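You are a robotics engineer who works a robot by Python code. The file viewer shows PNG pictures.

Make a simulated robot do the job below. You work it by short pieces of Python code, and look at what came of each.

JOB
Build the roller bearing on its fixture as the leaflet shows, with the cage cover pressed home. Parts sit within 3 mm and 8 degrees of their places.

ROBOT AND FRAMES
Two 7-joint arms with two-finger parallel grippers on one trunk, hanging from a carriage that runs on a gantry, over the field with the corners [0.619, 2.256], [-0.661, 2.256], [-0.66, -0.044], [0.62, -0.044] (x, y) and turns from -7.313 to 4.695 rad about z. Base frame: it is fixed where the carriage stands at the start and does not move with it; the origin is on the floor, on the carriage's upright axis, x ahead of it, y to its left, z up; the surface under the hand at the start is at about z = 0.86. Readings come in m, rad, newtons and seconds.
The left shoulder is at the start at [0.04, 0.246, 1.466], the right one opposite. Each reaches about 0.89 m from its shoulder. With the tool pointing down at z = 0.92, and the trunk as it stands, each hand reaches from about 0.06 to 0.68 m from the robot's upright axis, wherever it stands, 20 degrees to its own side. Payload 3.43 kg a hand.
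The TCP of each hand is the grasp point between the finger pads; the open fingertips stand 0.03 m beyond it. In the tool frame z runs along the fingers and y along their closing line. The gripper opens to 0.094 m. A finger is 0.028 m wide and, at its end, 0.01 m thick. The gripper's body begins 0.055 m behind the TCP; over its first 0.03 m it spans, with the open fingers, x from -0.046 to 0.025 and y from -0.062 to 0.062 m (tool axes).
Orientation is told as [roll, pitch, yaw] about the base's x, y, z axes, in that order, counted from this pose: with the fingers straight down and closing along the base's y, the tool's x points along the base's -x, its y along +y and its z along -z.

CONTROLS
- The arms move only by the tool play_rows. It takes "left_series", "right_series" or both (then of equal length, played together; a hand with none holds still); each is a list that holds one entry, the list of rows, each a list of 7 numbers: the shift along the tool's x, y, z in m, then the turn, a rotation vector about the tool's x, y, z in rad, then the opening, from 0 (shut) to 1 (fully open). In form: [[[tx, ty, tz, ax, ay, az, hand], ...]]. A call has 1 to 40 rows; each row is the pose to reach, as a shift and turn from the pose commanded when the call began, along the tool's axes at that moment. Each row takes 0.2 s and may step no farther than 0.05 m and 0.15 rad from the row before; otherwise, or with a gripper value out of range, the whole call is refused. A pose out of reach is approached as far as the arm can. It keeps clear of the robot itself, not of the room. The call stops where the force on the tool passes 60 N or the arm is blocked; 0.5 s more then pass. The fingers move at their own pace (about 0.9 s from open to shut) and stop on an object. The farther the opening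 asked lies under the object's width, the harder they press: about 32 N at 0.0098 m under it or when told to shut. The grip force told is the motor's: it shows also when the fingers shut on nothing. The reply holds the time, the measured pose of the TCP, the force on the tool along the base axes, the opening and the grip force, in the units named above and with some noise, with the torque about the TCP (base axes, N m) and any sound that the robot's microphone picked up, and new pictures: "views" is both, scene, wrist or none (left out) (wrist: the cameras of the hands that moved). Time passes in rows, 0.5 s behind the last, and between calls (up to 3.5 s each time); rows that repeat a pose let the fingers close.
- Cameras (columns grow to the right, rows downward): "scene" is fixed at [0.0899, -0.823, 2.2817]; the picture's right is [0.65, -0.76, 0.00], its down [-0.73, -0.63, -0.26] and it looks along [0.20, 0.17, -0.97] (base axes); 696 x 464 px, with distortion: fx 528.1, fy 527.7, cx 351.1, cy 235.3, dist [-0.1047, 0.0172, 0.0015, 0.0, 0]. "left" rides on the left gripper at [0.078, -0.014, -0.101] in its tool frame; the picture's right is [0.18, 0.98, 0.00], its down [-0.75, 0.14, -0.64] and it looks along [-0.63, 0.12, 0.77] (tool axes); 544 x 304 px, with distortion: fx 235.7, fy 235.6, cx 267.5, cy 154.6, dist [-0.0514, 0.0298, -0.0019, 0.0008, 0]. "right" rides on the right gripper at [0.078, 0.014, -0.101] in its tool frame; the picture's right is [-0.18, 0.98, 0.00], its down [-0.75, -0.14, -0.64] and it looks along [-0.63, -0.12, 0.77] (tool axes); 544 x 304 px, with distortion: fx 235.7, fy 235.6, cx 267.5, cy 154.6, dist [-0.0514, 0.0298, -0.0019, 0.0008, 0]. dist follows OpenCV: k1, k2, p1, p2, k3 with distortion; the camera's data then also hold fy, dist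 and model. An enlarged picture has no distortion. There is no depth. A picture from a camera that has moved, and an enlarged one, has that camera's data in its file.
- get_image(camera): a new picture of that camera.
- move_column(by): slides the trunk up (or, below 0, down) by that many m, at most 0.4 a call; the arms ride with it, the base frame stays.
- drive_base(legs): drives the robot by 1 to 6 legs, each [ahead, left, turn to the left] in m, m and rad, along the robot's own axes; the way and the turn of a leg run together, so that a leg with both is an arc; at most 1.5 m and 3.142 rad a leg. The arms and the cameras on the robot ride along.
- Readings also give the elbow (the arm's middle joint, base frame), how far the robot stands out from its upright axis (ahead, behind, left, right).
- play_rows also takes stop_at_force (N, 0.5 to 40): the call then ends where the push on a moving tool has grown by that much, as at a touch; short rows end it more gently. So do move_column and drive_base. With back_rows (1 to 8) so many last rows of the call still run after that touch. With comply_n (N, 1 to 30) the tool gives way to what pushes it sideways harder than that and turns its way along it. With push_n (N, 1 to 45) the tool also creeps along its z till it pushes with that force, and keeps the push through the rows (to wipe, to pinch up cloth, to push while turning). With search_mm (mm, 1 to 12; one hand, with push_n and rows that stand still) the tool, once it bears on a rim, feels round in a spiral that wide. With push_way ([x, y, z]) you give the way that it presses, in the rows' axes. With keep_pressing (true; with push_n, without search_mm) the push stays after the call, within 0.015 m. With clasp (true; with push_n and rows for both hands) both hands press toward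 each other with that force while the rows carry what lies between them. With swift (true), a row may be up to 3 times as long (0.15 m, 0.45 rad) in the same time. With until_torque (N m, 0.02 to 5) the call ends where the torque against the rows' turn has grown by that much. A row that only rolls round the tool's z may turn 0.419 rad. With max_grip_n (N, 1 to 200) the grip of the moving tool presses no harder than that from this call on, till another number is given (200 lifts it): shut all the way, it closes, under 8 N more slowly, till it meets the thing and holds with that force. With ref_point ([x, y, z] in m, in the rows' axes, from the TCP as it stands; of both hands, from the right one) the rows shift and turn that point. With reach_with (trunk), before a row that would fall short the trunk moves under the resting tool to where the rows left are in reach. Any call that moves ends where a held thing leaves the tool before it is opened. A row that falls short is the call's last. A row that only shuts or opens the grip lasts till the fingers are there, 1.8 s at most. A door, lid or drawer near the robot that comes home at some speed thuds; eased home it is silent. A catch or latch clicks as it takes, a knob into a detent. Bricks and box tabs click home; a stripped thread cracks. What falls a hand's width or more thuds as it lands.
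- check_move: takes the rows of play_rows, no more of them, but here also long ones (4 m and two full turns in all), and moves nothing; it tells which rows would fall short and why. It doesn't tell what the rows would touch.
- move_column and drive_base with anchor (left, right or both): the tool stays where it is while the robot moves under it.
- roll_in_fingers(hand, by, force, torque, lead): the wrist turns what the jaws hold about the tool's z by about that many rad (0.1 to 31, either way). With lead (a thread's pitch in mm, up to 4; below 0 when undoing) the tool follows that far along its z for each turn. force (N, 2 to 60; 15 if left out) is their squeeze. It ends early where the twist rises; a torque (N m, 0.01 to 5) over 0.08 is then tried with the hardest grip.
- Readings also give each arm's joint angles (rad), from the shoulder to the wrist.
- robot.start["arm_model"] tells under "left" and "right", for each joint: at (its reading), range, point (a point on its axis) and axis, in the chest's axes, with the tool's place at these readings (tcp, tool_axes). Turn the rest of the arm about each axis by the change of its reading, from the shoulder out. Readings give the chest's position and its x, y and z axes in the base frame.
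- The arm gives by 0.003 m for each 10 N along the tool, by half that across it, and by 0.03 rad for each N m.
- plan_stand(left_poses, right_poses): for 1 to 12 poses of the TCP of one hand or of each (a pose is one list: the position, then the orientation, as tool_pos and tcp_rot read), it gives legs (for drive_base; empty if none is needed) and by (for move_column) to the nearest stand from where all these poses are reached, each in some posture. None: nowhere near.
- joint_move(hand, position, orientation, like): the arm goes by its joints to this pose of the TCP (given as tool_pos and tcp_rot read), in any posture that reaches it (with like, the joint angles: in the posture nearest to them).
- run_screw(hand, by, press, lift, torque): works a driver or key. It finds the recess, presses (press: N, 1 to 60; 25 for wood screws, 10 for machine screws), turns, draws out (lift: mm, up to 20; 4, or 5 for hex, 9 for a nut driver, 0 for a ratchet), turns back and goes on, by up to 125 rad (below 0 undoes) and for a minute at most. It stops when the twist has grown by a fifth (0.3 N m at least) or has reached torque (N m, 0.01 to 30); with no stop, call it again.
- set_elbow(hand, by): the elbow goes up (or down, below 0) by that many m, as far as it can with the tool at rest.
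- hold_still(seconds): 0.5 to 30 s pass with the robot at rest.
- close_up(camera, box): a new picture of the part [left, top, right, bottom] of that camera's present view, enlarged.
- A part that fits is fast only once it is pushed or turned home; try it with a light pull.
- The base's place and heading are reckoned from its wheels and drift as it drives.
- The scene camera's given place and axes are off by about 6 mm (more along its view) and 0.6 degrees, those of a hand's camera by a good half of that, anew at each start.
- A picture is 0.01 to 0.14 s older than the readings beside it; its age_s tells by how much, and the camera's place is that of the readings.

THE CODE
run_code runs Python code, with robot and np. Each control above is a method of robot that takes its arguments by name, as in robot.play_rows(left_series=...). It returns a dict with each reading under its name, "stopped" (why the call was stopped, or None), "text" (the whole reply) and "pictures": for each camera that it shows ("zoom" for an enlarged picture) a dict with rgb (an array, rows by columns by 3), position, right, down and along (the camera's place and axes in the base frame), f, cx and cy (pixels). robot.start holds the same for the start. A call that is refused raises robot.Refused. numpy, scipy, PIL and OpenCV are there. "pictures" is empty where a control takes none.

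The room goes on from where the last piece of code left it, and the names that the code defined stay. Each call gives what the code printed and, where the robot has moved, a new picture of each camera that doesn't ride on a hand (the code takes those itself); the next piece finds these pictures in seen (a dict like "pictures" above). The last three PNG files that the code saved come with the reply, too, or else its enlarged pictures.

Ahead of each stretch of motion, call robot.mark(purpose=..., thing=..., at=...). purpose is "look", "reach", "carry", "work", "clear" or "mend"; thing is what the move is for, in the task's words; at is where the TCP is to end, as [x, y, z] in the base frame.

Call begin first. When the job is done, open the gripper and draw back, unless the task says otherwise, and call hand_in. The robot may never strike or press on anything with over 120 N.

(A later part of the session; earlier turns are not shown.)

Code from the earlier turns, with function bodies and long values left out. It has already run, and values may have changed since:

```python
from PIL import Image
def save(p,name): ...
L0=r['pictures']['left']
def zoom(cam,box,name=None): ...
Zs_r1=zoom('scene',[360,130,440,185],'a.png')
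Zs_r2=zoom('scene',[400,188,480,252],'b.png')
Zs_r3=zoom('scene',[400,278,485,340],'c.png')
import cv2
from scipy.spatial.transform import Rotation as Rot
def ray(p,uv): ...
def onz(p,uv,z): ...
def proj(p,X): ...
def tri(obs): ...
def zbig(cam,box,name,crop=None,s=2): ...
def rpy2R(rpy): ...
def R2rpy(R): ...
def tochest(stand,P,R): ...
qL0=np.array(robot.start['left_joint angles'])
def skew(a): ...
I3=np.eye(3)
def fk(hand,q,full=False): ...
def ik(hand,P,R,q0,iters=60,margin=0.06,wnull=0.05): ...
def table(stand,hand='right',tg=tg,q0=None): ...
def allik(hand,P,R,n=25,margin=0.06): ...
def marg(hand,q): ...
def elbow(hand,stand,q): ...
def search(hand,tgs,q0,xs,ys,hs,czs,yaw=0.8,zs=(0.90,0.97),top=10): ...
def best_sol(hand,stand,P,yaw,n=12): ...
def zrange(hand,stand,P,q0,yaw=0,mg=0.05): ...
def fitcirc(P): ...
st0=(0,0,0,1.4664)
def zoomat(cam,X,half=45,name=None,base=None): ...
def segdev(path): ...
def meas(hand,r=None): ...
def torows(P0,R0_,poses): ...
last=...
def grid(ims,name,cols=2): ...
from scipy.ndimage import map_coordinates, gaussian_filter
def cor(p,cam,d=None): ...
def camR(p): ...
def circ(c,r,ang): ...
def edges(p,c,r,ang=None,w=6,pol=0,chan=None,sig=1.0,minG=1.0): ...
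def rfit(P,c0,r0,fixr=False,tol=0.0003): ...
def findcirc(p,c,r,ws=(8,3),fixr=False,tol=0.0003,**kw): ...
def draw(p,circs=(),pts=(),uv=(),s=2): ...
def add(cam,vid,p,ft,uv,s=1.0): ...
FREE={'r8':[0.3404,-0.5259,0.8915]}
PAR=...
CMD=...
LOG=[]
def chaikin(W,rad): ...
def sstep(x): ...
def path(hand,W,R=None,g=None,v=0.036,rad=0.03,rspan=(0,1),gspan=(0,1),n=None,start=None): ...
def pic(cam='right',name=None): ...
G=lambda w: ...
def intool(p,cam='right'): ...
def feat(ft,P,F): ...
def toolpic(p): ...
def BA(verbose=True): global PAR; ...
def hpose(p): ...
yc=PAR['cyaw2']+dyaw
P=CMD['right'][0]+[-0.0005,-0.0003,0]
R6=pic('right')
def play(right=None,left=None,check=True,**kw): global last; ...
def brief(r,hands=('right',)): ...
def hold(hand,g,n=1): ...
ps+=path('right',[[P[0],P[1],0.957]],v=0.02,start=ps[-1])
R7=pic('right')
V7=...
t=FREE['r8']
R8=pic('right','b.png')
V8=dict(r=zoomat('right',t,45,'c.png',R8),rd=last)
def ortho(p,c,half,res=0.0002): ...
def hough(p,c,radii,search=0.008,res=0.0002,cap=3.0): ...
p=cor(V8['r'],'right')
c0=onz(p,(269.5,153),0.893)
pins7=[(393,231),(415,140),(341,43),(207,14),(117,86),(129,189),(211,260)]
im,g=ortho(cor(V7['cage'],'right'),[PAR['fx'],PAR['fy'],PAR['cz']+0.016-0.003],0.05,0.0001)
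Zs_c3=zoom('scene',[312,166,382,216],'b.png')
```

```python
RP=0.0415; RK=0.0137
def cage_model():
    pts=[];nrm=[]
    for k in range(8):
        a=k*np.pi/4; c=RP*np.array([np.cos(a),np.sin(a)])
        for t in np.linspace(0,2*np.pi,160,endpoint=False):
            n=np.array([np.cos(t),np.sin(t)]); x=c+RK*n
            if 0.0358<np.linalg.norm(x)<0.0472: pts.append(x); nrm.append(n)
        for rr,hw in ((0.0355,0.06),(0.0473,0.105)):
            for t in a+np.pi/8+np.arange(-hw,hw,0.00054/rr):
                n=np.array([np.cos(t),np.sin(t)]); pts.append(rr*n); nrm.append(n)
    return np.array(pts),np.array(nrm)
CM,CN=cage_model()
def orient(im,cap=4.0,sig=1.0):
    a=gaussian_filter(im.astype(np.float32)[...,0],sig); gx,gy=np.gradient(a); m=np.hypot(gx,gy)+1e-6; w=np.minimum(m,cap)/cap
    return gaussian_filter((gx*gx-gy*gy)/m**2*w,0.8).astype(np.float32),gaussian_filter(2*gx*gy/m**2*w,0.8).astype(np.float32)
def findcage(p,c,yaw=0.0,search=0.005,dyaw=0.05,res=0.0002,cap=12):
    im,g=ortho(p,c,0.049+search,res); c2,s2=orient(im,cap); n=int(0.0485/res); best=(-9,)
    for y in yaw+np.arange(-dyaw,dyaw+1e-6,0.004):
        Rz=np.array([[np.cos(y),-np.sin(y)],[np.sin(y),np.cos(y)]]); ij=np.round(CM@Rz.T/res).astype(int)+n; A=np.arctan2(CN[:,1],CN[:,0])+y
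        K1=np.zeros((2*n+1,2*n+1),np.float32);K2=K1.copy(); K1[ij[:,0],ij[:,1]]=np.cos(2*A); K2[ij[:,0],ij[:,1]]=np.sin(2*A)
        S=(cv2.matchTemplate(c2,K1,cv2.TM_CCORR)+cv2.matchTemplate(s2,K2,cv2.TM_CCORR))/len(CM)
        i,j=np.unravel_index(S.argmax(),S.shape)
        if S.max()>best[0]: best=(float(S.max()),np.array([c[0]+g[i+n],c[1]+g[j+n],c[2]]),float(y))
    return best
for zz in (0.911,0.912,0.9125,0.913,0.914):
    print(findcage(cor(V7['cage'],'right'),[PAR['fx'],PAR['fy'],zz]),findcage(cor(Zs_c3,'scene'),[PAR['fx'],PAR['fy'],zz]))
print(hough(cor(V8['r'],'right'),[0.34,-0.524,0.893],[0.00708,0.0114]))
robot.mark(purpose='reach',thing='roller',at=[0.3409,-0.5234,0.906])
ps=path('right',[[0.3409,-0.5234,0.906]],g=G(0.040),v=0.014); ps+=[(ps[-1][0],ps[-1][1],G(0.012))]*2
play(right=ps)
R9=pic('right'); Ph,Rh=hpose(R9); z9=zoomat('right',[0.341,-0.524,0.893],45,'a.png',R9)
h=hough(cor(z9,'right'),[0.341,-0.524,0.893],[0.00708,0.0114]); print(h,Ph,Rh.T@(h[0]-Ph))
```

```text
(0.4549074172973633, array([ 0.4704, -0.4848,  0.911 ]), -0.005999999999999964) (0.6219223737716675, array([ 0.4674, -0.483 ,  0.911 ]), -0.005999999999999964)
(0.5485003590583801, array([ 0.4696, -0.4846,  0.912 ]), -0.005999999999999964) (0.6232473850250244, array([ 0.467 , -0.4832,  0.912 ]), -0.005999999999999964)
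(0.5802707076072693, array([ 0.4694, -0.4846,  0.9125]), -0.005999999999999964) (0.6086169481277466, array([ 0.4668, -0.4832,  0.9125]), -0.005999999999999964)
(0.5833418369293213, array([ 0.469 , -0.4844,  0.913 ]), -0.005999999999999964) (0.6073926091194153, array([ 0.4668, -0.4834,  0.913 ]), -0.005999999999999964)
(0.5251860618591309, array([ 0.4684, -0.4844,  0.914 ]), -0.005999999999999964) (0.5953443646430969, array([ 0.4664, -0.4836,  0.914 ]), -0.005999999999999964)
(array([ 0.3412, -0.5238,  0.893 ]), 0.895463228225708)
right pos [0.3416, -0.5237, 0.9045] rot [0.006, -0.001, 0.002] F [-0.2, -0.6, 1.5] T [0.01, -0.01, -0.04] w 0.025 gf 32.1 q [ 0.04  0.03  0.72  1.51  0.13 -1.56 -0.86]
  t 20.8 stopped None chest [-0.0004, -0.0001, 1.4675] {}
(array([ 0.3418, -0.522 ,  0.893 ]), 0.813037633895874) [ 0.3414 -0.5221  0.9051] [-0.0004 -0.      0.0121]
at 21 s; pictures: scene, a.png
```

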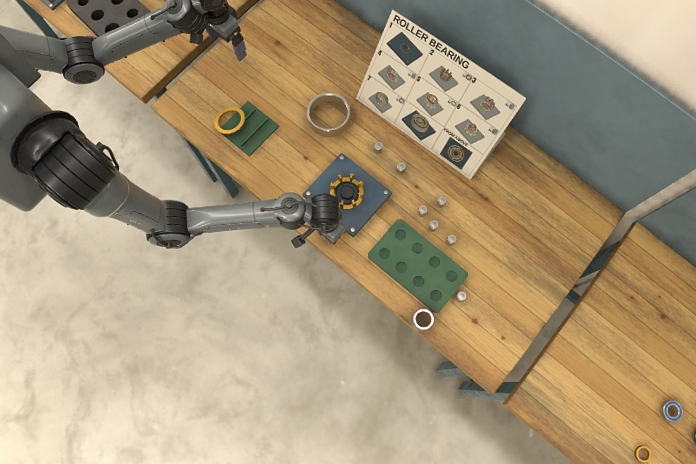

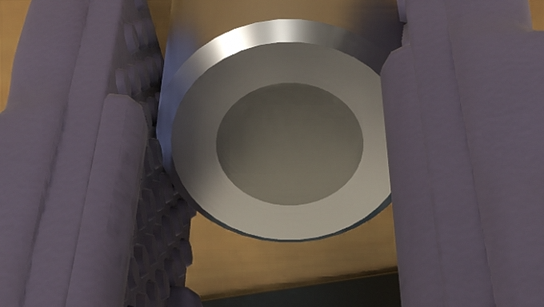

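```python
CAGE=np.array([0.4682,-0.4841]); CYAW=-0.006; ZPT=0.9128
def pocket(deg,c=None,yaw=None):
    c=CAGE if c is None else c; a=np.radians(deg)+(CYAW if yaw is None else yaw); return np.array(c[:2])+RP*np.array([np.cos(a),np.sin(a)])
INH=np.array([-0.0004,0,0.0121])
def look_pocket(deg,name='a.png'):
    p=pic('right'); Ph,Rh=hpose(p)
    z=zoomat('right',[*CAGE,ZPT],125,base=p); zc=cor(z,'right')
    fits=[findcage(zc,[*CAGE,zz],CYAW,search=0.008,dyaw=0.04) for zz in ZPT+np.arange(-0.002,0.0021,0.001)]
    sc=np.array([f[0] for f in fits]); f=fits[sc.argmax()]
    pk=pocket(deg,f[1],f[2]); bot=Ph+Rh@(INH+[0,0,0.032]); d=pk-bot[:2]
    print('cage',f,'scores',sc.round(2),'hand',Ph,R2rpy(Rh),'cmd',CMD['right'][0],'delta mm',(d*1000).round(1))
    Rz=Rot.from_euler('z',f[2]).as_matrix()
    im=draw(zc,uv=proj(zc,np.c_[CM,np.zeros(len(CM))]@Rz.T+f[1])[::3],s=1.5)
    if name: Image.fromarray(im).save(name)
    return d,f
pk=pocket(-90); P=CMD['right'][0]
robot.mark(purpose='carry',thing='roller',at=[float(pk[0]),float(pk[1]),0.925])
play(right=path('right',[[P[0],P[1],0.978],[pk[0],pk[1],0.978],[pk[0],pk[1],0.964]],R=rpy2R([-0.004,0,CYAW]),rad=[0.05,0.02],v=0.03))
d,f=look_pocket(-90)
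```

```text
right pos [0.4683, -0.5265, 0.9629] rot [-0.003, -0.003, -0.006] F [-1.0, -0.7, -0.9] T [0.02, -0.03, -0.03] w 0.025 gf 31.7 q [ 0.31  0.19  0.52  1.28  0.14 -1.63 -0.69]
  t 23.0 stopped None chest [-0.0004, -0.0001, 1.4675] {}
cage (0.49678361415863037, array([ 0.4676, -0.4831,  0.9118]), -0.006000000000000035) scores [0.43 0.5  0.49 0.42 0.34] hand [ 0.4678 -0.5259  0.9631] [-0.0013 -0.0026 -0.0071] cmd [ 0.468  -0.5256  0.964 ] delta mm [-0.9  1.3]
at 23 s; pictures: scene, a.png
```

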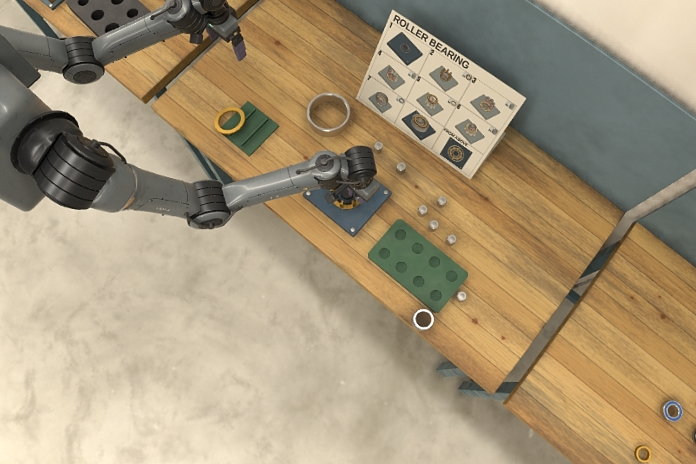

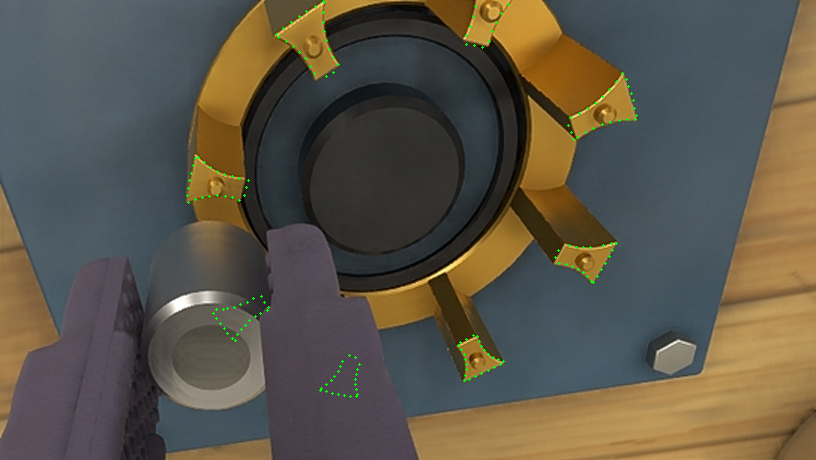

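```python
def insert(d,zend=0.9228,F=6):
    P=CMD['right'][0]; T=P[:2]+d
    ps=[(np.array([*T,P[2]-0.002]),CMD['right'][1],CMD['right'][2])]
    for zz in np.linspace(P[2]-0.002,zend,10)[1:]: ps.append((np.array([*T,zz]),CMD['right'][1],CMD['right'][2]))
    return play(right=ps,stop_at_force=F)
r=insert(np.array([-0.0008,0.0012]))
p=pic('right'); print(hpose(p)[0],CMD['right'][0]); zoomat('right',[*CAGE,ZPT],140,'a.png',p);
```

```text
right pos [0.4667, -0.524, 0.9257] rot [-0.003, -0.001, -0.006] F [-1.2, -0.3, 0.5] T [-0.01, 0.05, 0.02] w 0.025 gf 31.5 q [ 0.32  0.19  0.53  1.16  0.13 -1.52 -0.69]
  t 25.8 stopped stopped in row 10 (right hand): the force on the tool changed by as much as was asked; the commanded pose now lies on the row's line, as far along as the tool got chest [-0.0004, -0.0001, 1.4675] {}
[ 0.468  -0.5239  0.9252] [ 0.4672 -0.5244  0.9257]
at 26 s; pictures: scene, a.png
```

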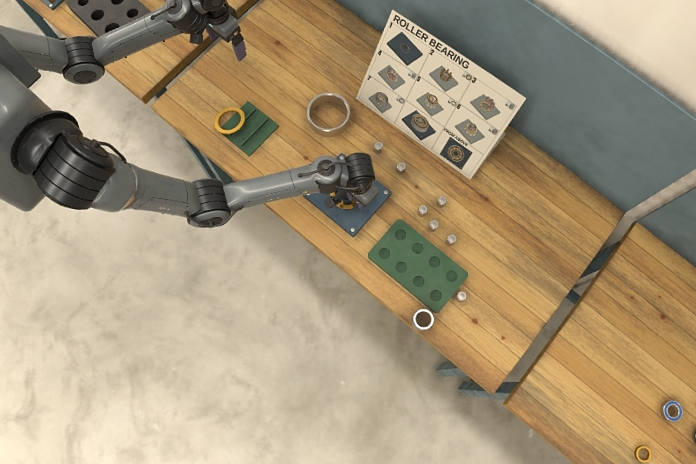

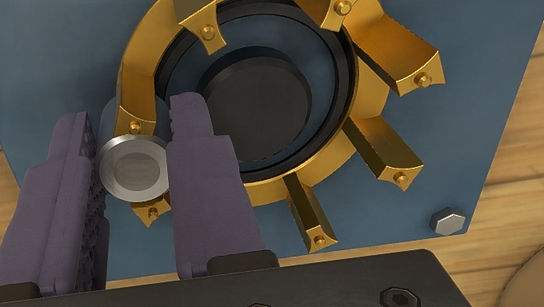

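```python
for zb in (0.9,0.93,0.96): print(onz(L0,[(470,125),(412,190),(540,138),(495,232),(472,178)],zb))
for P in [(0.33,0.2,1.05),(0.33,0.2,1.07),(0.36,0.15,1.07),(0.36,0.15,1.06)]:
    q,e=ik('left',*tochest(st0,P,rpy2R([0,0,0])),qL0,margin=0.0)
    print(P,q,e,robot.check_move(left_series=[torows(*CMD['left'][:2],path('left',[P]))])['text'])
st1=(0.36,-0.042,-0.28,1.467)
def fromchest(stand,p): return Rot.from_euler('z',stand[2]).apply([p[0],p[1],0])+[stand[0],stand[1],p[2]]
print(fromchest(st1,(0.36,0.15,1.06)))
RO={}
for nm,p,uv in [('r1',Zs_r1,(168,131)),('r2',Zs_r1,(358,305)),('r3',Zs_r2,(364,88)),('r4',Zs_r2,(225,154)),('r5',Zs_r2,(304,261)),('r6',Zs_r2,(432,365)),('r7',Zs_r3,(489,133))]:
    RO[nm]=onz(cor(p,'scene'),uv,0.893); print(nm,RO[nm])
print(tochest(st1,RO['r3'],I3)[0])
```

```text
[[0.582  0.3053 0.9   ]
 [0.7257 0.3026 0.9   ]
 [0.5841 0.4241 0.9   ]
 [0.8205 0.5682 0.9   ]
 [0.6781 0.39   0.9   ]]
[[0.5688 0.2715 0.93  ]
 [0.6975 0.2691 0.93  ]
 [0.5707 0.3778 0.93  ]
 [0.7822 0.5067 0.93  ]
 [0.6548 0.3472 0.93  ]]
[[0.5556 0.2376 0.96  ]
 [0.6692 0.2355 0.96  ]
 [0.5573 0.3314 0.96  ]
 [0.744  0.4453 0.96  ]
 [0.6315 0.3045 0.96  ]]
(0.33, 0.2, 1.05) [-0.2183  0.1451 -0.2528  2.2085  0.2145 -1.9682  0.081 ] 6.517680530766696e-05 left hand would fall short: row 7, 8, 9, 10, 11, 12 (row 7: the arm would meet the robot's body; short by 0.034 m and 0.0 rad; another posture of the arm reaches the last pose; with reach_with the robot looks for a place from which the rows are in reach)
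(0.33, 0.2, 1.07) [-0.2308  0.0367 -0.154   2.251   0.0004 -2.0071  0.1581] 0.004053207206385455 left hand would fall short: row 5, 6, 7, 8, 9, 10, 11, 12 (row 5: the arm would meet the robot's body; short by 0.011 m and 0.0 rad; another posture of the arm reaches the last pose; with reach_with the robot looks for a place from which the rows are in reach)
(0.36, 0.15, 1.07) [-0.1094  0.033  -0.2904  2.1371  0.0002 -2.0071  0.2922] 0.006226661581435722 left hand would fall short: row 6, 7, 8, 9, 10 (row 6: the arm would meet the robot's body; short by 0.031 m and 0.0 rad; another posture of the arm reaches the last pose; with reach_with the robot looks for a place from which the rows are in reach)
(0.36, 0.15, 1.06) [-0.0842  0.0971 -0.358   2.1163  0.1447 -2.007   0.2345] 7.035632777326169e-05 left hand would fall short: row 6, 7, 8, 9, 10 (row 6: the arm would meet the robot's body; short by 0.011 m and 0.0 rad; another posture of the arm reaches the last pose; with reach_with the robot looks for a place from which the rows are in reach)
[0.7474 0.0027 1.06  ]
r1 [ 0.6326 -0.461   0.893 ]
r2 [ 0.6249 -0.552   0.893 ]
r3 [ 0.6207 -0.7024  0.893 ]
r4 [ 0.5644 -0.678   0.893 ]
r5 [ 0.5502 -0.728   0.893 ]
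r6 [ 0.5493 -0.7908  0.893 ]
r7 [ 0.4422 -0.9074  0.893 ]
[ 0.4331 -0.5626 -0.574 ]
at 26 s; pictures: scene
```

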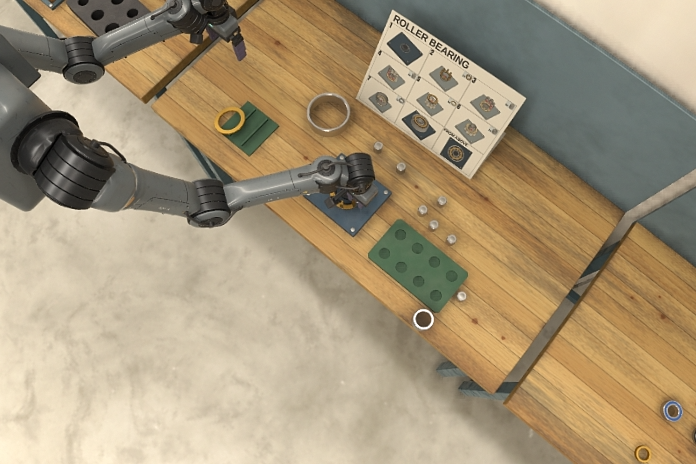

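```python
P=CMD['right'][0]
psr=hold('right',G(0.036),1); psr+=path('right',[[P[0],P[1],0.975],[0.44,-0.555,0.975]],start=psr[-1],n=8,rad=0.015,g=G(0.044),gspan=(0.5,1),R=rpy2R([0,0,0.3]),rspan=(0.5,1))
psl=path('left',[[0.38,0.12,1.08]],R=rpy2R([0,-0.3,0]),n=9)
print(robot.check_move(left_series=[torows(*CMD['left'][:2],psl)])['text'])
print(np.array(torows(*CMD['right'][:2],psr)))
for yd in (45,90,-45,-90,0,135):
  for nm,Pq in [('r3',(0.62,-0.70,0.975)),('fix',(0.468,-0.484,0.978)),('r1',(0.632,-0.461,0.975))]:
    print(yd,nm,ik('right',*tochest(st1,Pq,rpy2R([0,0,np.radians(yd)])),last['right_joint angles']))
```

```text
every row is in reach
[[ 0.      0.      0.      0.      0.      0.      0.383 ]
 [-0.     -0.     -0.0031  0.      0.      0.      0.383 ]
 [-0.     -0.0001 -0.0126  0.      0.      0.      0.383 ]
 [-0.     -0.0001 -0.0272  0.      0.      0.      0.383 ]
 [ 0.001  -0.0013 -0.042   0.      0.      0.      0.383 ]
 [ 0.0091 -0.0105 -0.0492 -0.0014 -0.0002 -0.1093  0.4134]
 [ 0.0187 -0.0215 -0.0492 -0.0028 -0.0004 -0.2149  0.4428]
 [ 0.0249 -0.0286 -0.0491 -0.0037 -0.0006 -0.2832  0.4618]
 [ 0.027  -0.031  -0.0491 -0.004  -0.0006 -0.306   0.4681]]
45 r3 (array([ 0.2841,  0.2071,  0.7467,  1.3236, -0.4293, -1.6804, -1.407 ]), np.float64(4.097663657367705e-05))
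45 fix (array([-0.3223, -0.3405,  0.7194,  2.1693, -0.2174, -1.7089, -1.6324]), np.float64(9.1821648789488e-05))
45 r1 (array([-0.1079, -0.0873,  0.3258,  1.8902, -0.2487, -1.7656, -1.1549]), np.float64(4.752689829661124e-05))
90 r3 (array([ 0.3237,  0.2364,  0.8163,  1.2545, -0.8225, -1.6798, -1.8707]), np.float64(4.6574881887286265e-05))
90 fix (array([-0.3211, -0.3414,  0.7215,  2.1692, -0.2228, -1.709 , -2.4146]), np.float64(0.00016724877270843716))
90 r1 (array([-0.0513, -0.1665,  0.4684,  1.8688, -0.6217, -1.7863, -1.7206]), np.float64(6.854418279041465e-05))
-45 r3 (array([ 0.2666,  0.2206,  0.5629,  1.3312,  0.355 , -1.6801, -0.447 ]), np.float64(2.8542786730357885e-05))
-45 fix (array([-0.4381, -0.1573,  0.4502,  2.1646,  0.4051, -1.7155, -0.368 ]), np.float64(4.350257787419432e-05))
-45 r1 (array([-0.1285,  0.0967,  0.047 ,  1.8767,  0.5163, -1.7783, -0.0362]), np.float64(5.2083194697256665e-05))
-90 r3 (array([ 0.2997,  0.2479,  0.4736,  1.2719,  0.7439, -1.6802,  0.0243]), np.float64(5.332029372903329e-05))
-90 fix (array([-0.4662, -0.0235,  0.3101,  2.1474,  0.7637, -1.7411,  0.2456]), np.float64(4.554990498260027e-05))
-90 r1 (array([-0.0942,  0.1993, -0.0937,  1.8423,  0.8847, -1.8154,  0.5349]), np.float64(9.390448919710814e-05))
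0 r3 (array([ 0.2631,  0.2043,  0.6576,  1.348 , -0.0359, -1.6796, -0.9285]), np.float64(2.8287973390401026e-05))
0 fix (array([-0.3807, -0.2735,  0.6046,  2.1712,  0.0355, -1.7064, -0.9717]), np.float64(7.057189651390871e-05))
0 r1 (array([-0.134 ,  0.0011,  0.1855,  1.893 ,  0.1351, -1.763 , -0.5964]), np.float64(3.99567927093429e-05))
135 r3 (array([ 0.3724,  0.3016,  0.838 ,  1.136 , -1.2064, -1.6623, -2.3062]), np.float64(9.025499502265766e-05))
135 fix (array([-0.288 , -0.3414,  0.7713,  2.1453, -0.5203, -1.7108, -2.942 ]), np.float64(0.013560362716505531))
135 r1 (array([ 0.0348, -0.2398,  0.6202,  1.8301, -0.9816, -1.8304, -2.2988]), np.float64(0.00011756386872054015))
at 26 s; pictures: scene
```

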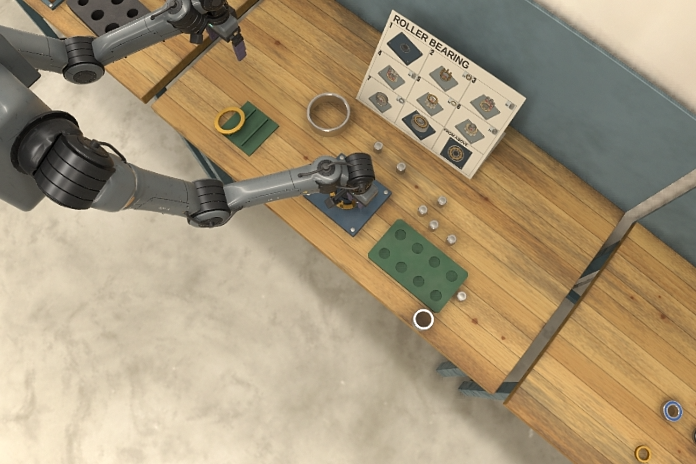

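```python
psr=hold('right',G(0.036),1); psr+=path('right',[[P[0],P[1],0.975],[0.436,-0.56,0.975]],start=psr[-1],n=9,rad=0.015,g=G(0.044),gspan=(0.5,1),R=rpy2R([0,0,-0.4]),rspan=(0.42,1))
psl=path('left',[[0.38,0.12,1.08]],R=rpy2R([0,-0.3,0]),n=10)
robot.mark(purpose='clear',thing='roller',at=[0.436,-0.56,0.975])
play(right=psr,left=psl)
Zs_c4=zoom('scene',[300,155,395,232],'a.png')
th=-0.28; A=np.array([[np.sin(th)/th,-(1-np.cos(th))/th],[(1-np.cos(th))/th,np.sin(th)/th]]); al=np.linalg.solve(A,[0.36,-0.041]); print(al)
def chestpose(r): return np.array(r['chest position']),np.array(r['chest axes']).T
def ride(r0,r1,hands=('left','right')):
    c0,A0=chestpose(r0); c1,A1=chestpose(r1)
    Rz=Rot.from_euler('z',np.arctan2(A1[1,0],A1[0,0])-np.arctan2(A0[1,0],A0[0,0])).as_matrix()
    for h in hands:
        P,R,g=CMD[h]; CMD[h]=(c1+Rz@(P-c0),Rz@R,g)
robot.mark(purpose='reach',thing='roller',at=[0.6207,-0.7024,0.906])
r0=last; r=robot.drive_base(legs=[[float(al[0]),float(al[1]),th]]); last=r; print(r['text']); ride(r0,r)
print(CMD['right'][0],R2rpy(CMD['right'][1]),CMD['left'][0],R2rpy(CMD['left'][1]))
p=pic('right','b.png')
```

```text
right pos [0.437, -0.559, 0.9728] rot [0.003, -0.001, -0.397] F [0.4, -0.3, 0.1] T [-0.01, 0.0, 0.0] w 0.0436 gf 0.1 q [ 0.28  0.22  0.58  1.32  0.29 -1.67 -0.5 ]
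left pos [0.3796, 0.1195, 1.0795] rot [-0.002, -0.294, -0.002] F [0.6, 0.7, -0.2] T [-0.01, -0.01, 0.02] w 0.094 gf 0.0 q [ 0.    0.33 -0.66  2.2   0.34 -1.78  0.39]
  t 28.2 stopped None chest [-0.0003, -0.0001, 1.4675] {}
[0.3634 0.0097]
clock: 30.8
left_tool_pos: [0.7623, -0.0323, 1.0797]
left_tcp_rot: [-0.002, -0.293, -0.285]
left_ft_force: [-0.1, 1.2, -0.4]
left_wrist_torque: [-0.01, -0.01, 0.0]
left_grip_width: 0.094
left_finger_force: 0.1
left_joint angles: [0.002, 0.326, -0.656, 2.199, 0.34, -1.78, 0.384]
left_elbow: [0.5238, 0.2615, 1.1388]
right_tool_pos: [0.6297, -0.7028, 0.9728]
right_tcp_rot: [0.004, -0.001, -0.678]
right_ft_force: [-0.9, 0.7, -0.7]
right_wrist_torque: [-0.01, -0.01, 0.01]
right_grip_width: 0.0436
right_finger_force: 0.0
right_joint angles: [0.278, 0.218, 0.576, 1.319, 0.286, -1.672, -0.499]
right_elbow: [0.4189, -0.4075, 1.159]
trunk travel left (down, up): [-0.619, 0.162]
robot x, y, heading: [0.3659, -0.0411, -0.287]
stands out: [0.491, 0.094, 0.412, 0.615]
chest position: [0.3655, -0.0427, 1.466]
chest axes: [[0.9605, -0.2784, 0.0001], [0.2784, 0.9605, -0.0001], [-0.0001, 0.0001, 1.0]]
[ 0.6287 -0.7019  0.9735] [ 0.      0.     -0.6821] [ 0.7642 -0.0332  1.0785] [-0.     -0.3    -0.2821]
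at 31 s; pictures: scene, a.png, b.png
```

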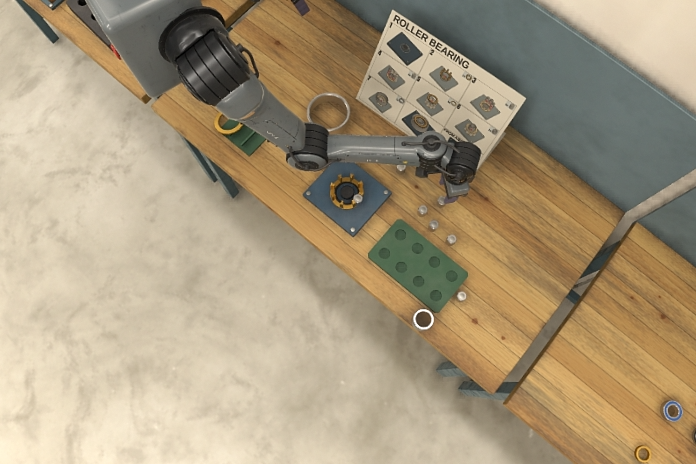

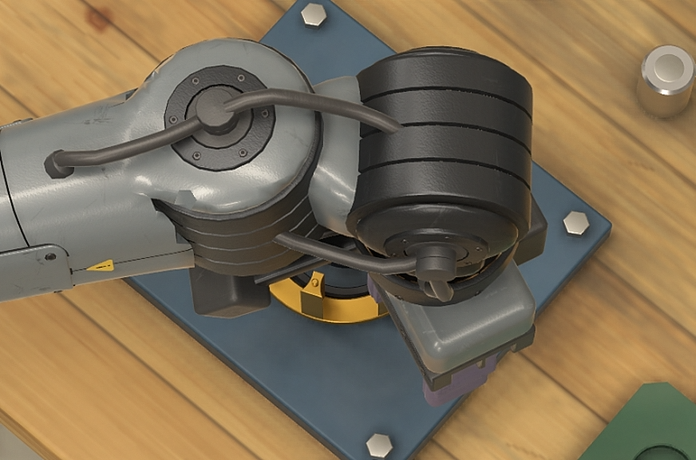

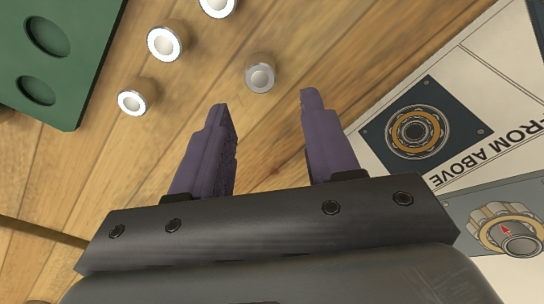

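```python
ZR=0.8927
def find_roller(P,p=None,search=0.012,half=45):
    p=p or pic('right'); z=zoomat('right',[P[0],P[1],ZR],half,base=p)
    c,s=hough(cor(z,'right'),[P[0],P[1],ZR],[0.00708,0.0114],search=search); return c,s,z
zs=[]
for nm in ('r3','r5','r6'):
    c,s,z=find_roller(RO[nm],p,0.02); print(nm,c,s,c-RO[nm]); zs.append(draw(cor(z,'right'),circs=[(c,0.00708)],s=1))
zs.append(zoom('right',[365,85,475,180]))
grid(zs,'a.png'); print(hpose(p)[0])
Zs_c4=zoom('scene',[312,166,382,216],'b.png'); print(findcage(cor(Zs_c4,'scene'),[PAR['fx'],PAR['fy'],0.9125]))
```

```text
r3 [ 0.6221 -0.703   0.8927] 0.7656060457229614 [ 0.0014 -0.0006 -0.0003]
r5 [ 0.551  -0.7288  0.8927] 0.9679780006408691 [ 0.0008 -0.0008 -0.0003]
r6 [ 0.5503 -0.792   0.8927] 0.9692085981369019 [ 0.001  -0.0012 -0.0003]
[ 0.6285 -0.7025  0.9739]
(0.6260749101638794, array([ 0.467 , -0.4834,  0.9125]), -0.005999999999999964)
at 31 s; pictures: a.png, b.png
```

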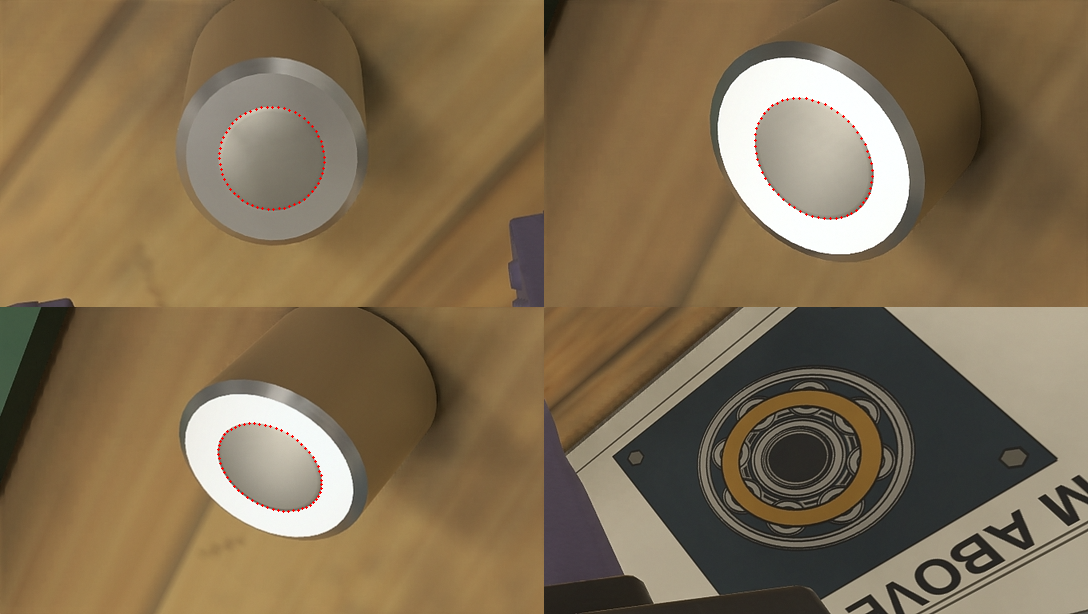

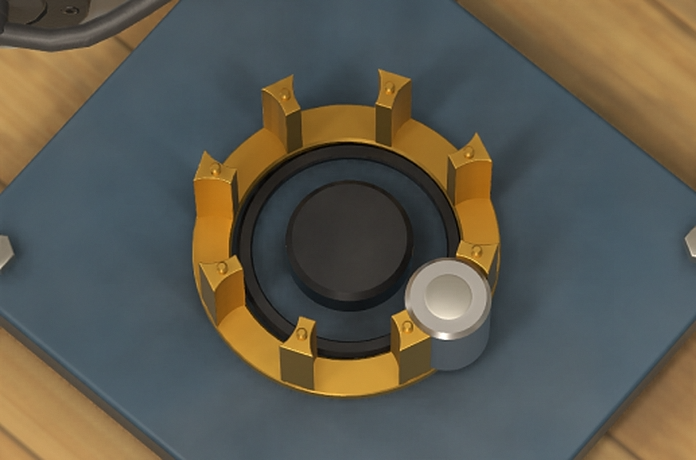

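```python
for k in RO: RO[k]=RO[k]+[0.001,-0.0008,0]
CAGE=CAGE+[0.0005,-0.0003]
def grab(nm):
    global INH
    p=pic('right'); c,s,z=find_roller(RO[nm],p); Ph,Rh=hpose(p); d=(c-Ph)[:2]
    print('roller',c,round(s,2),'rel mm',(d*1000).round(1),'hand',Ph,'cmd',CMD['right'][0])
    if s<0.55 or np.linalg.norm(d)>0.006:
        save(p,'b.png'); raise RuntimeError('roller not where expected')
    P=CMD['right'][0]; T=P[:2]+d
    robot.mark(purpose='reach',thing='roller',at=[float(T[0]),float(T[1]),0.906])
    ps=path('right',[[*T,P[2]-0.012],[*T,0.906]],g=G(0.040),v=0.016,rad=0.01); ps+=[(ps[-1][0],ps[-1][1],G(0.012))]*2
    r=play(right=ps)
    p=pic('right'); Ph,Rh=hpose(p); c,s,z=find_roller(c,p,0.006); INH=Rh.T@(c-Ph); print('in hand',INH,round(s,2))
    if not 0.0235<r['right_grip_width']<0.027 or s<0.5 or np.abs(INH[:2]).max()>0.002:
        save(p,'b.png'); raise RuntimeError('grip doubtful')
def carry(deg,yawdeg):
    R=rpy2R([0,0,np.radians(yawdeg)+CYAW]); pk=pocket(deg)-(R@INH)[:2]; P=CMD['right'][0]
    robot.mark(purpose='carry',thing='roller',at=[float(pk[0]),float(pk[1]),0.925])
    play(right=path('right',[[P[0],P[1],0.980],[*pk,0.980],[*pk,0.965]],R=R,rad=[0.035,0.03],v=0.036,rspan=(0.15,0.92)))
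    return look_pocket(deg)
t=np.array([0.6221,-0.703]); RO['r3'][:2]=t
robot.mark(purpose='reach',thing='roller',at=[*map(float,t),0.906])
play(right=path('right',[[*t,0.96],[*t,0.938]],R=rpy2R([0,0,np.radians(-45)]),v=0.02,rad=0.015))
grab('r3'); d,f=carry(45,-45)
```

```text
right pos [0.6242, -0.7041, 0.9395] rot [0.007, 0.001, -0.779] F [-0.6, -0.1, -0.4] T [-0.01, -0.04, 0.0] w 0.0436 gf 0.0 q [ 0.29  0.2   0.61  1.22  0.31 -1.57 -0.45]
  t 31.7 stopped None chest [0.3658, -0.0428, 1.466] {}
roller [ 0.6227 -0.7028  0.8927] 0.78 rel mm [-1.9  0.9] hand [ 0.6246 -0.7037  0.938 ] cmd [ 0.6221 -0.703   0.938 ]
right pos [0.6205, -0.7028, 0.9069] rot [0.007, 0.001, -0.779] F [0.0, -0.3, 0.1] T [0.01, -0.02, -0.02] w 0.025 gf 31.9 q [ 0.3   0.19  0.64  1.12  0.3  -1.48 -0.46]
  t 33.4 stopped None chest [0.3659, -0.0427, 1.466] {}
in hand [-0.0014 -0.0001  0.0143] 0.78
right pos [0.497, -0.455, 0.9641] rot [0.002, 0.002, -0.792] F [-0.5, -0.5, -1.3] T [-0.01, 0.04, 0.0] w 0.025 gf 31.6 q [-0.17  1.16 -0.47  2.09 -1.2  -0.66  2.53]
  t 39.2 stopped None chest [0.3658, -0.0427, 1.4656] {}
cage (0.4746435582637787, array([ 0.4683, -0.4828,  0.9118]), -0.010000000000000031) scores [0.46 0.47 0.41 0.34 0.28] hand [ 0.4982 -0.4538  0.9623] [ 0.0029  0.0021 -0.7914] cmd [ 0.4973 -0.4542  0.965 ] delta mm [-1.2  0.9]
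at 39 s; pictures: scene, a.png
```

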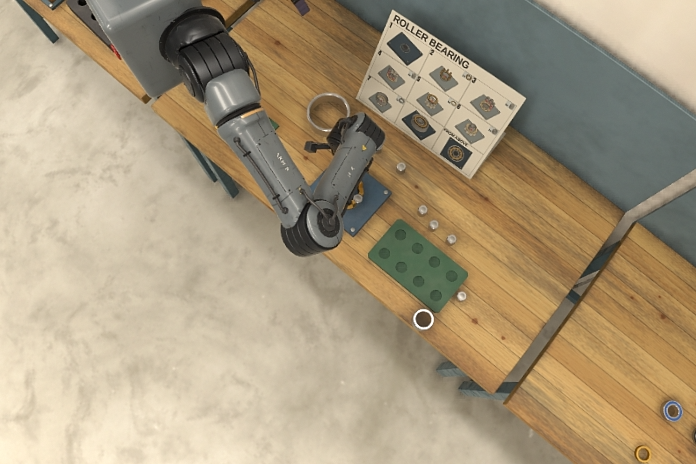

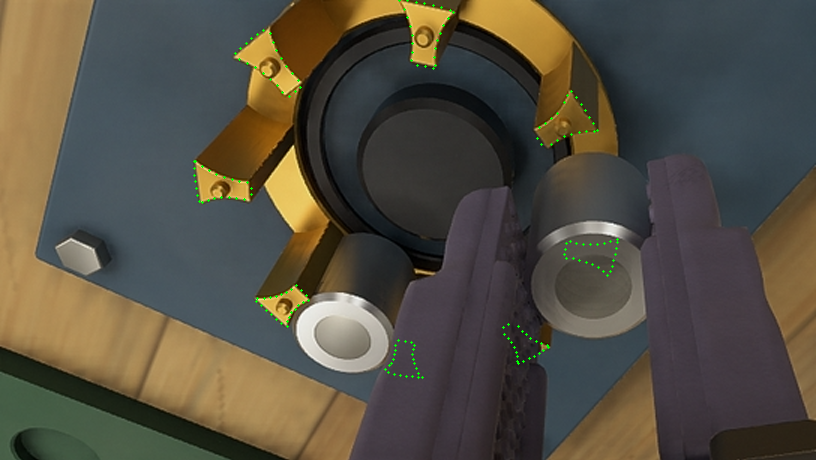

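```python
r=insert(np.array([-0.0007,0.0011]),zend=0.924)
p=pic('right'); print(hpose(p)[0],CMD['right'][0]); zoomat('right',[*CAGE,ZPT],140,'a.png',p);
print(r['text'])
for nm in ('r1','r2','r4','r5','r6'):
  for yd in (-90,-45,0,45,90):
    P=CMD['right'][0]; t=RO[nm]
    ps=path('right',[[P[0],P[1],0.965],[t[0],t[1],0.965],[t[0],t[1],0.906]],R=rpy2R([0,0,np.radians(yd)]),rspan=(0.15,0.85))
    print(nm,yd,robot.check_move(right_series=[torows(*CMD['right'][:2],ps)])['text'][:150])
```

```text
right pos [0.4963, -0.4542, 0.9268] rot [0.002, 0.002, -0.792] F [-0.1, 0.4, -0.2] T [0.05, -0.02, -0.04] w 0.025 gf 32.1 q [-0.18  1.1  -0.5   1.98 -1.09 -0.7   2.4 ]
  t 42.0 stopped stopped in row 10 (right hand): the force on the tool changed by as much as was asked; the commanded pose now lies on the row's line, as far along as the tool got chest [0.3658, -0.0427, 1.4655] {}
[ 0.4964 -0.4539  0.9273] [ 0.4966 -0.4531  0.9268]
clock: 42.0
left_tool_pos: [0.7626, -0.0323, 1.0796]
left_tcp_rot: [-0.002, -0.293, -0.285]
left_ft_force: [-0.1, -0.7, 0.1]
left_wrist_torque: [0.03, 0.0, 0.01]
left_grip_width: 0.094
left_finger_force: 0.0
left_joint angles: [0.003, 0.326, -0.656, 2.199, 0.34, -1.782, 0.384]
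left_elbow: [0.5234, 0.2633, 1.1405]
right_tool_pos: [0.4963, -0.4542, 0.9268]
right_tcp_rot: [0.002, 0.002, -0.792]
right_ft_force: [-0.1, 0.4, -0.2]
right_wrist_torque: [0.05, -0.02, -0.04]
right_grip_width: 0.025
right_finger_force: 32.1
right_joint angles: [-0.185, 1.101, -0.503, 1.984, -1.087, -0.695, 2.395]
right_elbow: [0.2483, -0.5722, 1.2971]
right joints allow a turn about the tool's z of: [0.873, -5.411]
trunk travel left (down, up): [-0.619, 0.162]
robot x, y, heading: [0.3663, -0.0412, -0.287]
stands out: [0.406, 0.094, 0.412, 0.625]
chest position: [0.3658, -0.0427, 1.4655]
chest axes: [[0.9604, -0.2786, 0.0], [0.2786, 0.9604, 0.0], [0.0, 0.0, 1.0]]
stopped in row 10 (right hand): the force on the tool changed by as much as was asked; the commanded pose now lies on the row's line, as far along as the tool got
r1 -90 right hand would fall short: row 7, 8, 9 (row 7: joint 5, 7 at its end (1 is at the shoulder); short by 0.025 m and 0.14 rad; another posture of the a
r1 -45 every row is in reach
r1 0 every row is in reach
r1 45 every row is in reach
r1 90 every row is in reach
r2 -90 every row is in reach
r2 -45 every row is in reach
r2 0 every row is in reach
r2 45 every row is in reach
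r2 90 every row is in reach
r4 -90 every row is in reach
r4 -45 every row is in reach
r4 0 every row is in reach
r4 45 every row is in reach
r4 90 every row is in reach
r5 -90 every row is in reach
r5 -45 every row is in reach
r5 0 every row is in reach
r5 45 every row is in reach
r5 90 every row is in reach
r6 -90 every row is in reach
r6 -45 every row is in reach
r6 0 every row is in reach
r6 45 every row is in reach
r6 90 every row is in reach
at 42 s; pictures: scene, a.png
```

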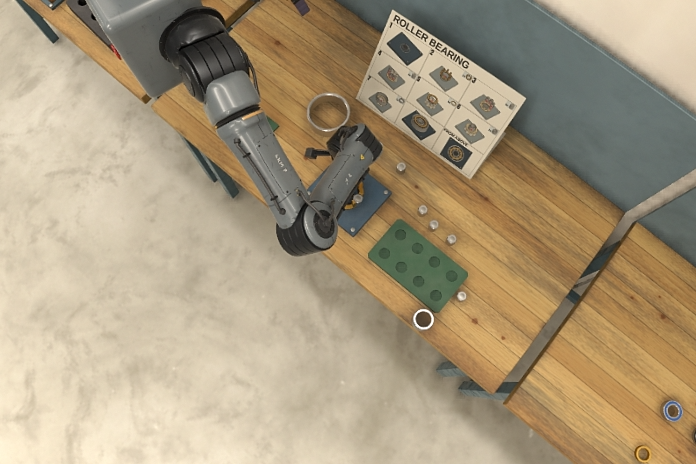

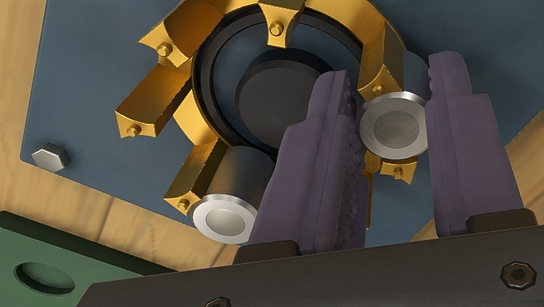

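```python
def leave_to(nm,yawdeg,thing='roller'):
    P=CMD['right'][0]; t=RO[nm]
    robot.mark(purpose='reach',thing=thing,at=[float(t[0]),float(t[1]),0.906])
    ps=hold('right',G(0.036),1)
    W=[[P[0],P[1],0.972],[t[0],t[1],0.972],[t[0],t[1],0.938]]
    L=np.linalg.norm(np.diff([P]+W,axis=0),axis=1).sum(); s0=0.032/L
    ps+=path('right',W,R=rpy2R([0,0,np.radians(yawdeg)]),g=G(0.044),start=ps[-1],rad=[0.022,0.034],rspan=(s0,0.95),gspan=(s0,0.6))
    play(right=ps)
def grab(nm):
    global INH,ZG
    p=pic('right'); c,s,z=find_roller(RO[nm],p); Ph,Rh=hpose(p); d=(c-Ph)[:2]
    print('roller',c,round(s,2),'rel mm',(d*1000).round(1),'hand',Ph,'cmd',CMD['right'][0])
    if s<0.55 or np.linalg.norm(d)>0.006:
        save(p,'b.png'); raise RuntimeError('roller not where expected')
    P=CMD['right'][0]; T=0.35*(P[:2]+d)+0.65*c[:2]
    robot.mark(purpose='reach',thing='roller',at=[float(T[0]),float(T[1]),0.906])
    ps=path('right',[[*T,P[2]-0.012],[*T,0.906]],g=G(0.040),v=0.016,rad=0.01); ps+=[(ps[-1][0],ps[-1][1],G(0.012))]*2
    r=play(right=ps)
    p=pic('right'); Ph,Rh=hpose(p); ZG=(Ph[2]+r['right_tool_pos'][2])/2
    z=zoomat('right',[c[0],c[1],ZR],45,base=p); c,s=hough(cor(z,'right'),[c[0],c[1],ZR+Ph[2]-ZG],[0.00708,0.0114],search=0.006)
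    INH=Rh.T@(c-Ph); print('in hand',INH,round(s,2),'expected seat z',ZG+0.0203)
    if not 0.0235<r['right_grip_width']<0.027 or s<0.5 or np.abs(INH[:2]).max()>0.002:
        save(p,'b.png'); raise RuntimeError('grip doubtful')
def blend(d,f,deg):
    a=pocket(deg,f[1],f[2])-(CMD['right'][1]@INH)[:2]-CMD['right'][0][:2]; print('abs mm',(a*1000).round(1)); return (a+d)/2
leave_to('r2',0); grab('r2'); d,f=carry(-45,45); d=blend(d,f,-45)
```

```text
right pos [0.627, -0.5523, 0.9387] rot [0.001, -0.006, 0.003] F [-0.5, 0.5, 0.3] T [-0.02, 0.01, 0.01] w 0.0436 gf 0.2 q [ 0.41  1.01 -0.78  1.53 -1.23 -0.49  1.48]
  t 45.0 stopped None chest [0.3658, -0.0427, 1.4656] {}
roller [ 0.6251 -0.5518  0.8927] 0.91 rel mm [-1.1  0.1] hand [ 0.6263 -0.5519  0.9374] cmd [ 0.6259 -0.5528  0.938 ]
right pos [0.6246, -0.551, 0.905] rot [0.0, -0.006, 0.003] F [-0.1, 0.0, 0.1] T [-0.02, 0.02, 0.01] w 0.0247 gf 32.1 q [ 0.39  0.97 -0.81  1.44 -1.15 -0.5   1.4 ]
  t 46.6 stopped None chest [0.3658, -0.0427, 1.4656] {}
in hand [-0.0006  0.0002  0.0126] 0.82 expected seat z 0.9255581029702553
right pos [0.4983, -0.5159, 0.967] rot [-0.004, -0.005, 0.782] F [0.0, 0.1, -0.9] T [0.02, 0.04, 0.04] w 0.0247 gf 31.6 q [ 0.13  1.39 -0.85  2.   -0.96 -0.45  0.89]
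  t 48.9 stopped None chest [0.3658, -0.0427, 1.4656] {}
cage (0.5233978629112244, array([ 0.4681, -0.4832,  0.9118]), -0.010000000000000031) scores [0.47 0.52 0.51 0.43 0.35] hand [ 0.4986 -0.515   0.9658] [-0.0029 -0.0037  0.7801] cmd [ 0.4976 -0.5145  0.965 ] delta mm [-1.9  1.6]
abs mm [-0.7  1.1]
at 49 s; pictures: scene, a.png
```

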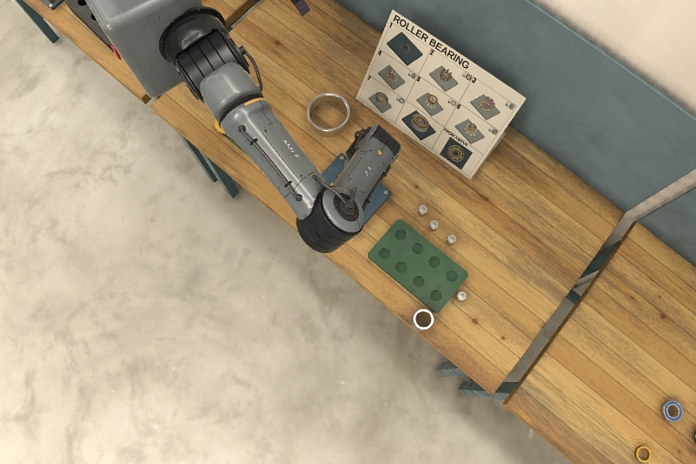

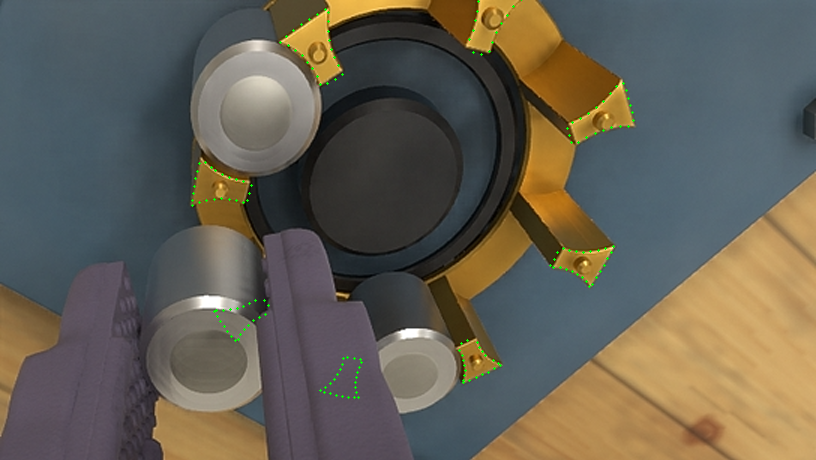

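```python
def seat(d):
    r=insert(d,zend=ZG+0.0203-0.003)
    p=pic('right'); zz=(hpose(p)[0][2]+r['right_tool_pos'][2])/2; print('seat z',zz,'expected',ZG+0.0203)
    zoomat('right',[*CAGE,ZPT],140,'c.png',p)
    if abs(zz-ZG-0.0203)>0.002: raise RuntimeError('not seated')
CAGE=np.array([0.4682,-0.4832]); CYAW=-0.009
seat(d); leave_to('r1',70); grab('r1'); d,f=carry(0,90); d=blend(d,f,0)
```

```text
right pos [0.4956, -0.5129, 0.9262] rot [-0.003, -0.005, 0.782] F [-0.9, -0.7, -0.3] T [0.01, -0.01, 0.01] w 0.0247 gf 31.5 q [ 0.1   1.31 -0.88  1.9  -0.88 -0.48  0.8 ]
  t 51.6 stopped stopped in row 10 (right hand): the force on the tool changed by as much as was asked; the commanded pose now lies on the row's line, as far along as the tool got chest [0.3658, -0.0428, 1.4656] {}
seat z 0.9262096772603623 expected 0.9255581029702553
right pos [0.6331, -0.4621, 0.9388] rot [-0.006, 0.001, 1.221] F [-0.1, 0.0, 0.0] T [0.06, 0.01, 0.01] w 0.0441 gf 0.0 q [ 0.55  0.96 -1.05  1.7  -1.23 -0.56  0.55]
  t 54.5 stopped None chest [0.365, -0.0432, 1.4674] {}
roller [ 0.6326 -0.4622  0.8927] 0.8 rel mm [0.7 0.3] hand [ 0.6319 -0.4625  0.9381] cmd [ 0.6336 -0.4618  0.938 ]
right pos [0.6331, -0.4614, 0.9061] rot [-0.006, 0.001, 1.221] F [0.3, -0.1, 1.1] T [0.0, 0.0, 0.0] w 0.025 gf 31.2 q [ 0.52  0.92 -1.07  1.61 -1.14 -0.57  0.46]
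  t 56.4 stopped None chest [0.3652, -0.0431, 1.4674] {}
in hand [0.0004 0.0001 0.0139] 0.83 expected seat z 0.9268838548030072
right pos [0.5093, -0.4832, 0.9661] rot [-0.004, 0.0, 1.565] F [-0.6, -0.1, -1.4] T [0.01, -0.03, -0.04] w 0.025 gf 31.8 q [ 0.34  1.34 -1.07  2.04 -0.99 -0.51  0.2 ]
  t 58.4 stopped None chest [0.3651, -0.0431, 1.4674] {}
cage (0.5184819102287292, array([ 0.4676, -0.4844,  0.9118]), -0.009000000000000034) scores [0.48 0.52 0.49 0.41 0.34] hand [ 0.5076 -0.4841  0.9652] [-0.0015  0.      1.5633] cmd [ 0.5098 -0.4831  0.965 ] delta mm [ 1.5 -0.2]
abs mm [-0.6 -1.2]
at 58 s; pictures: scene, c.png, a.png
```

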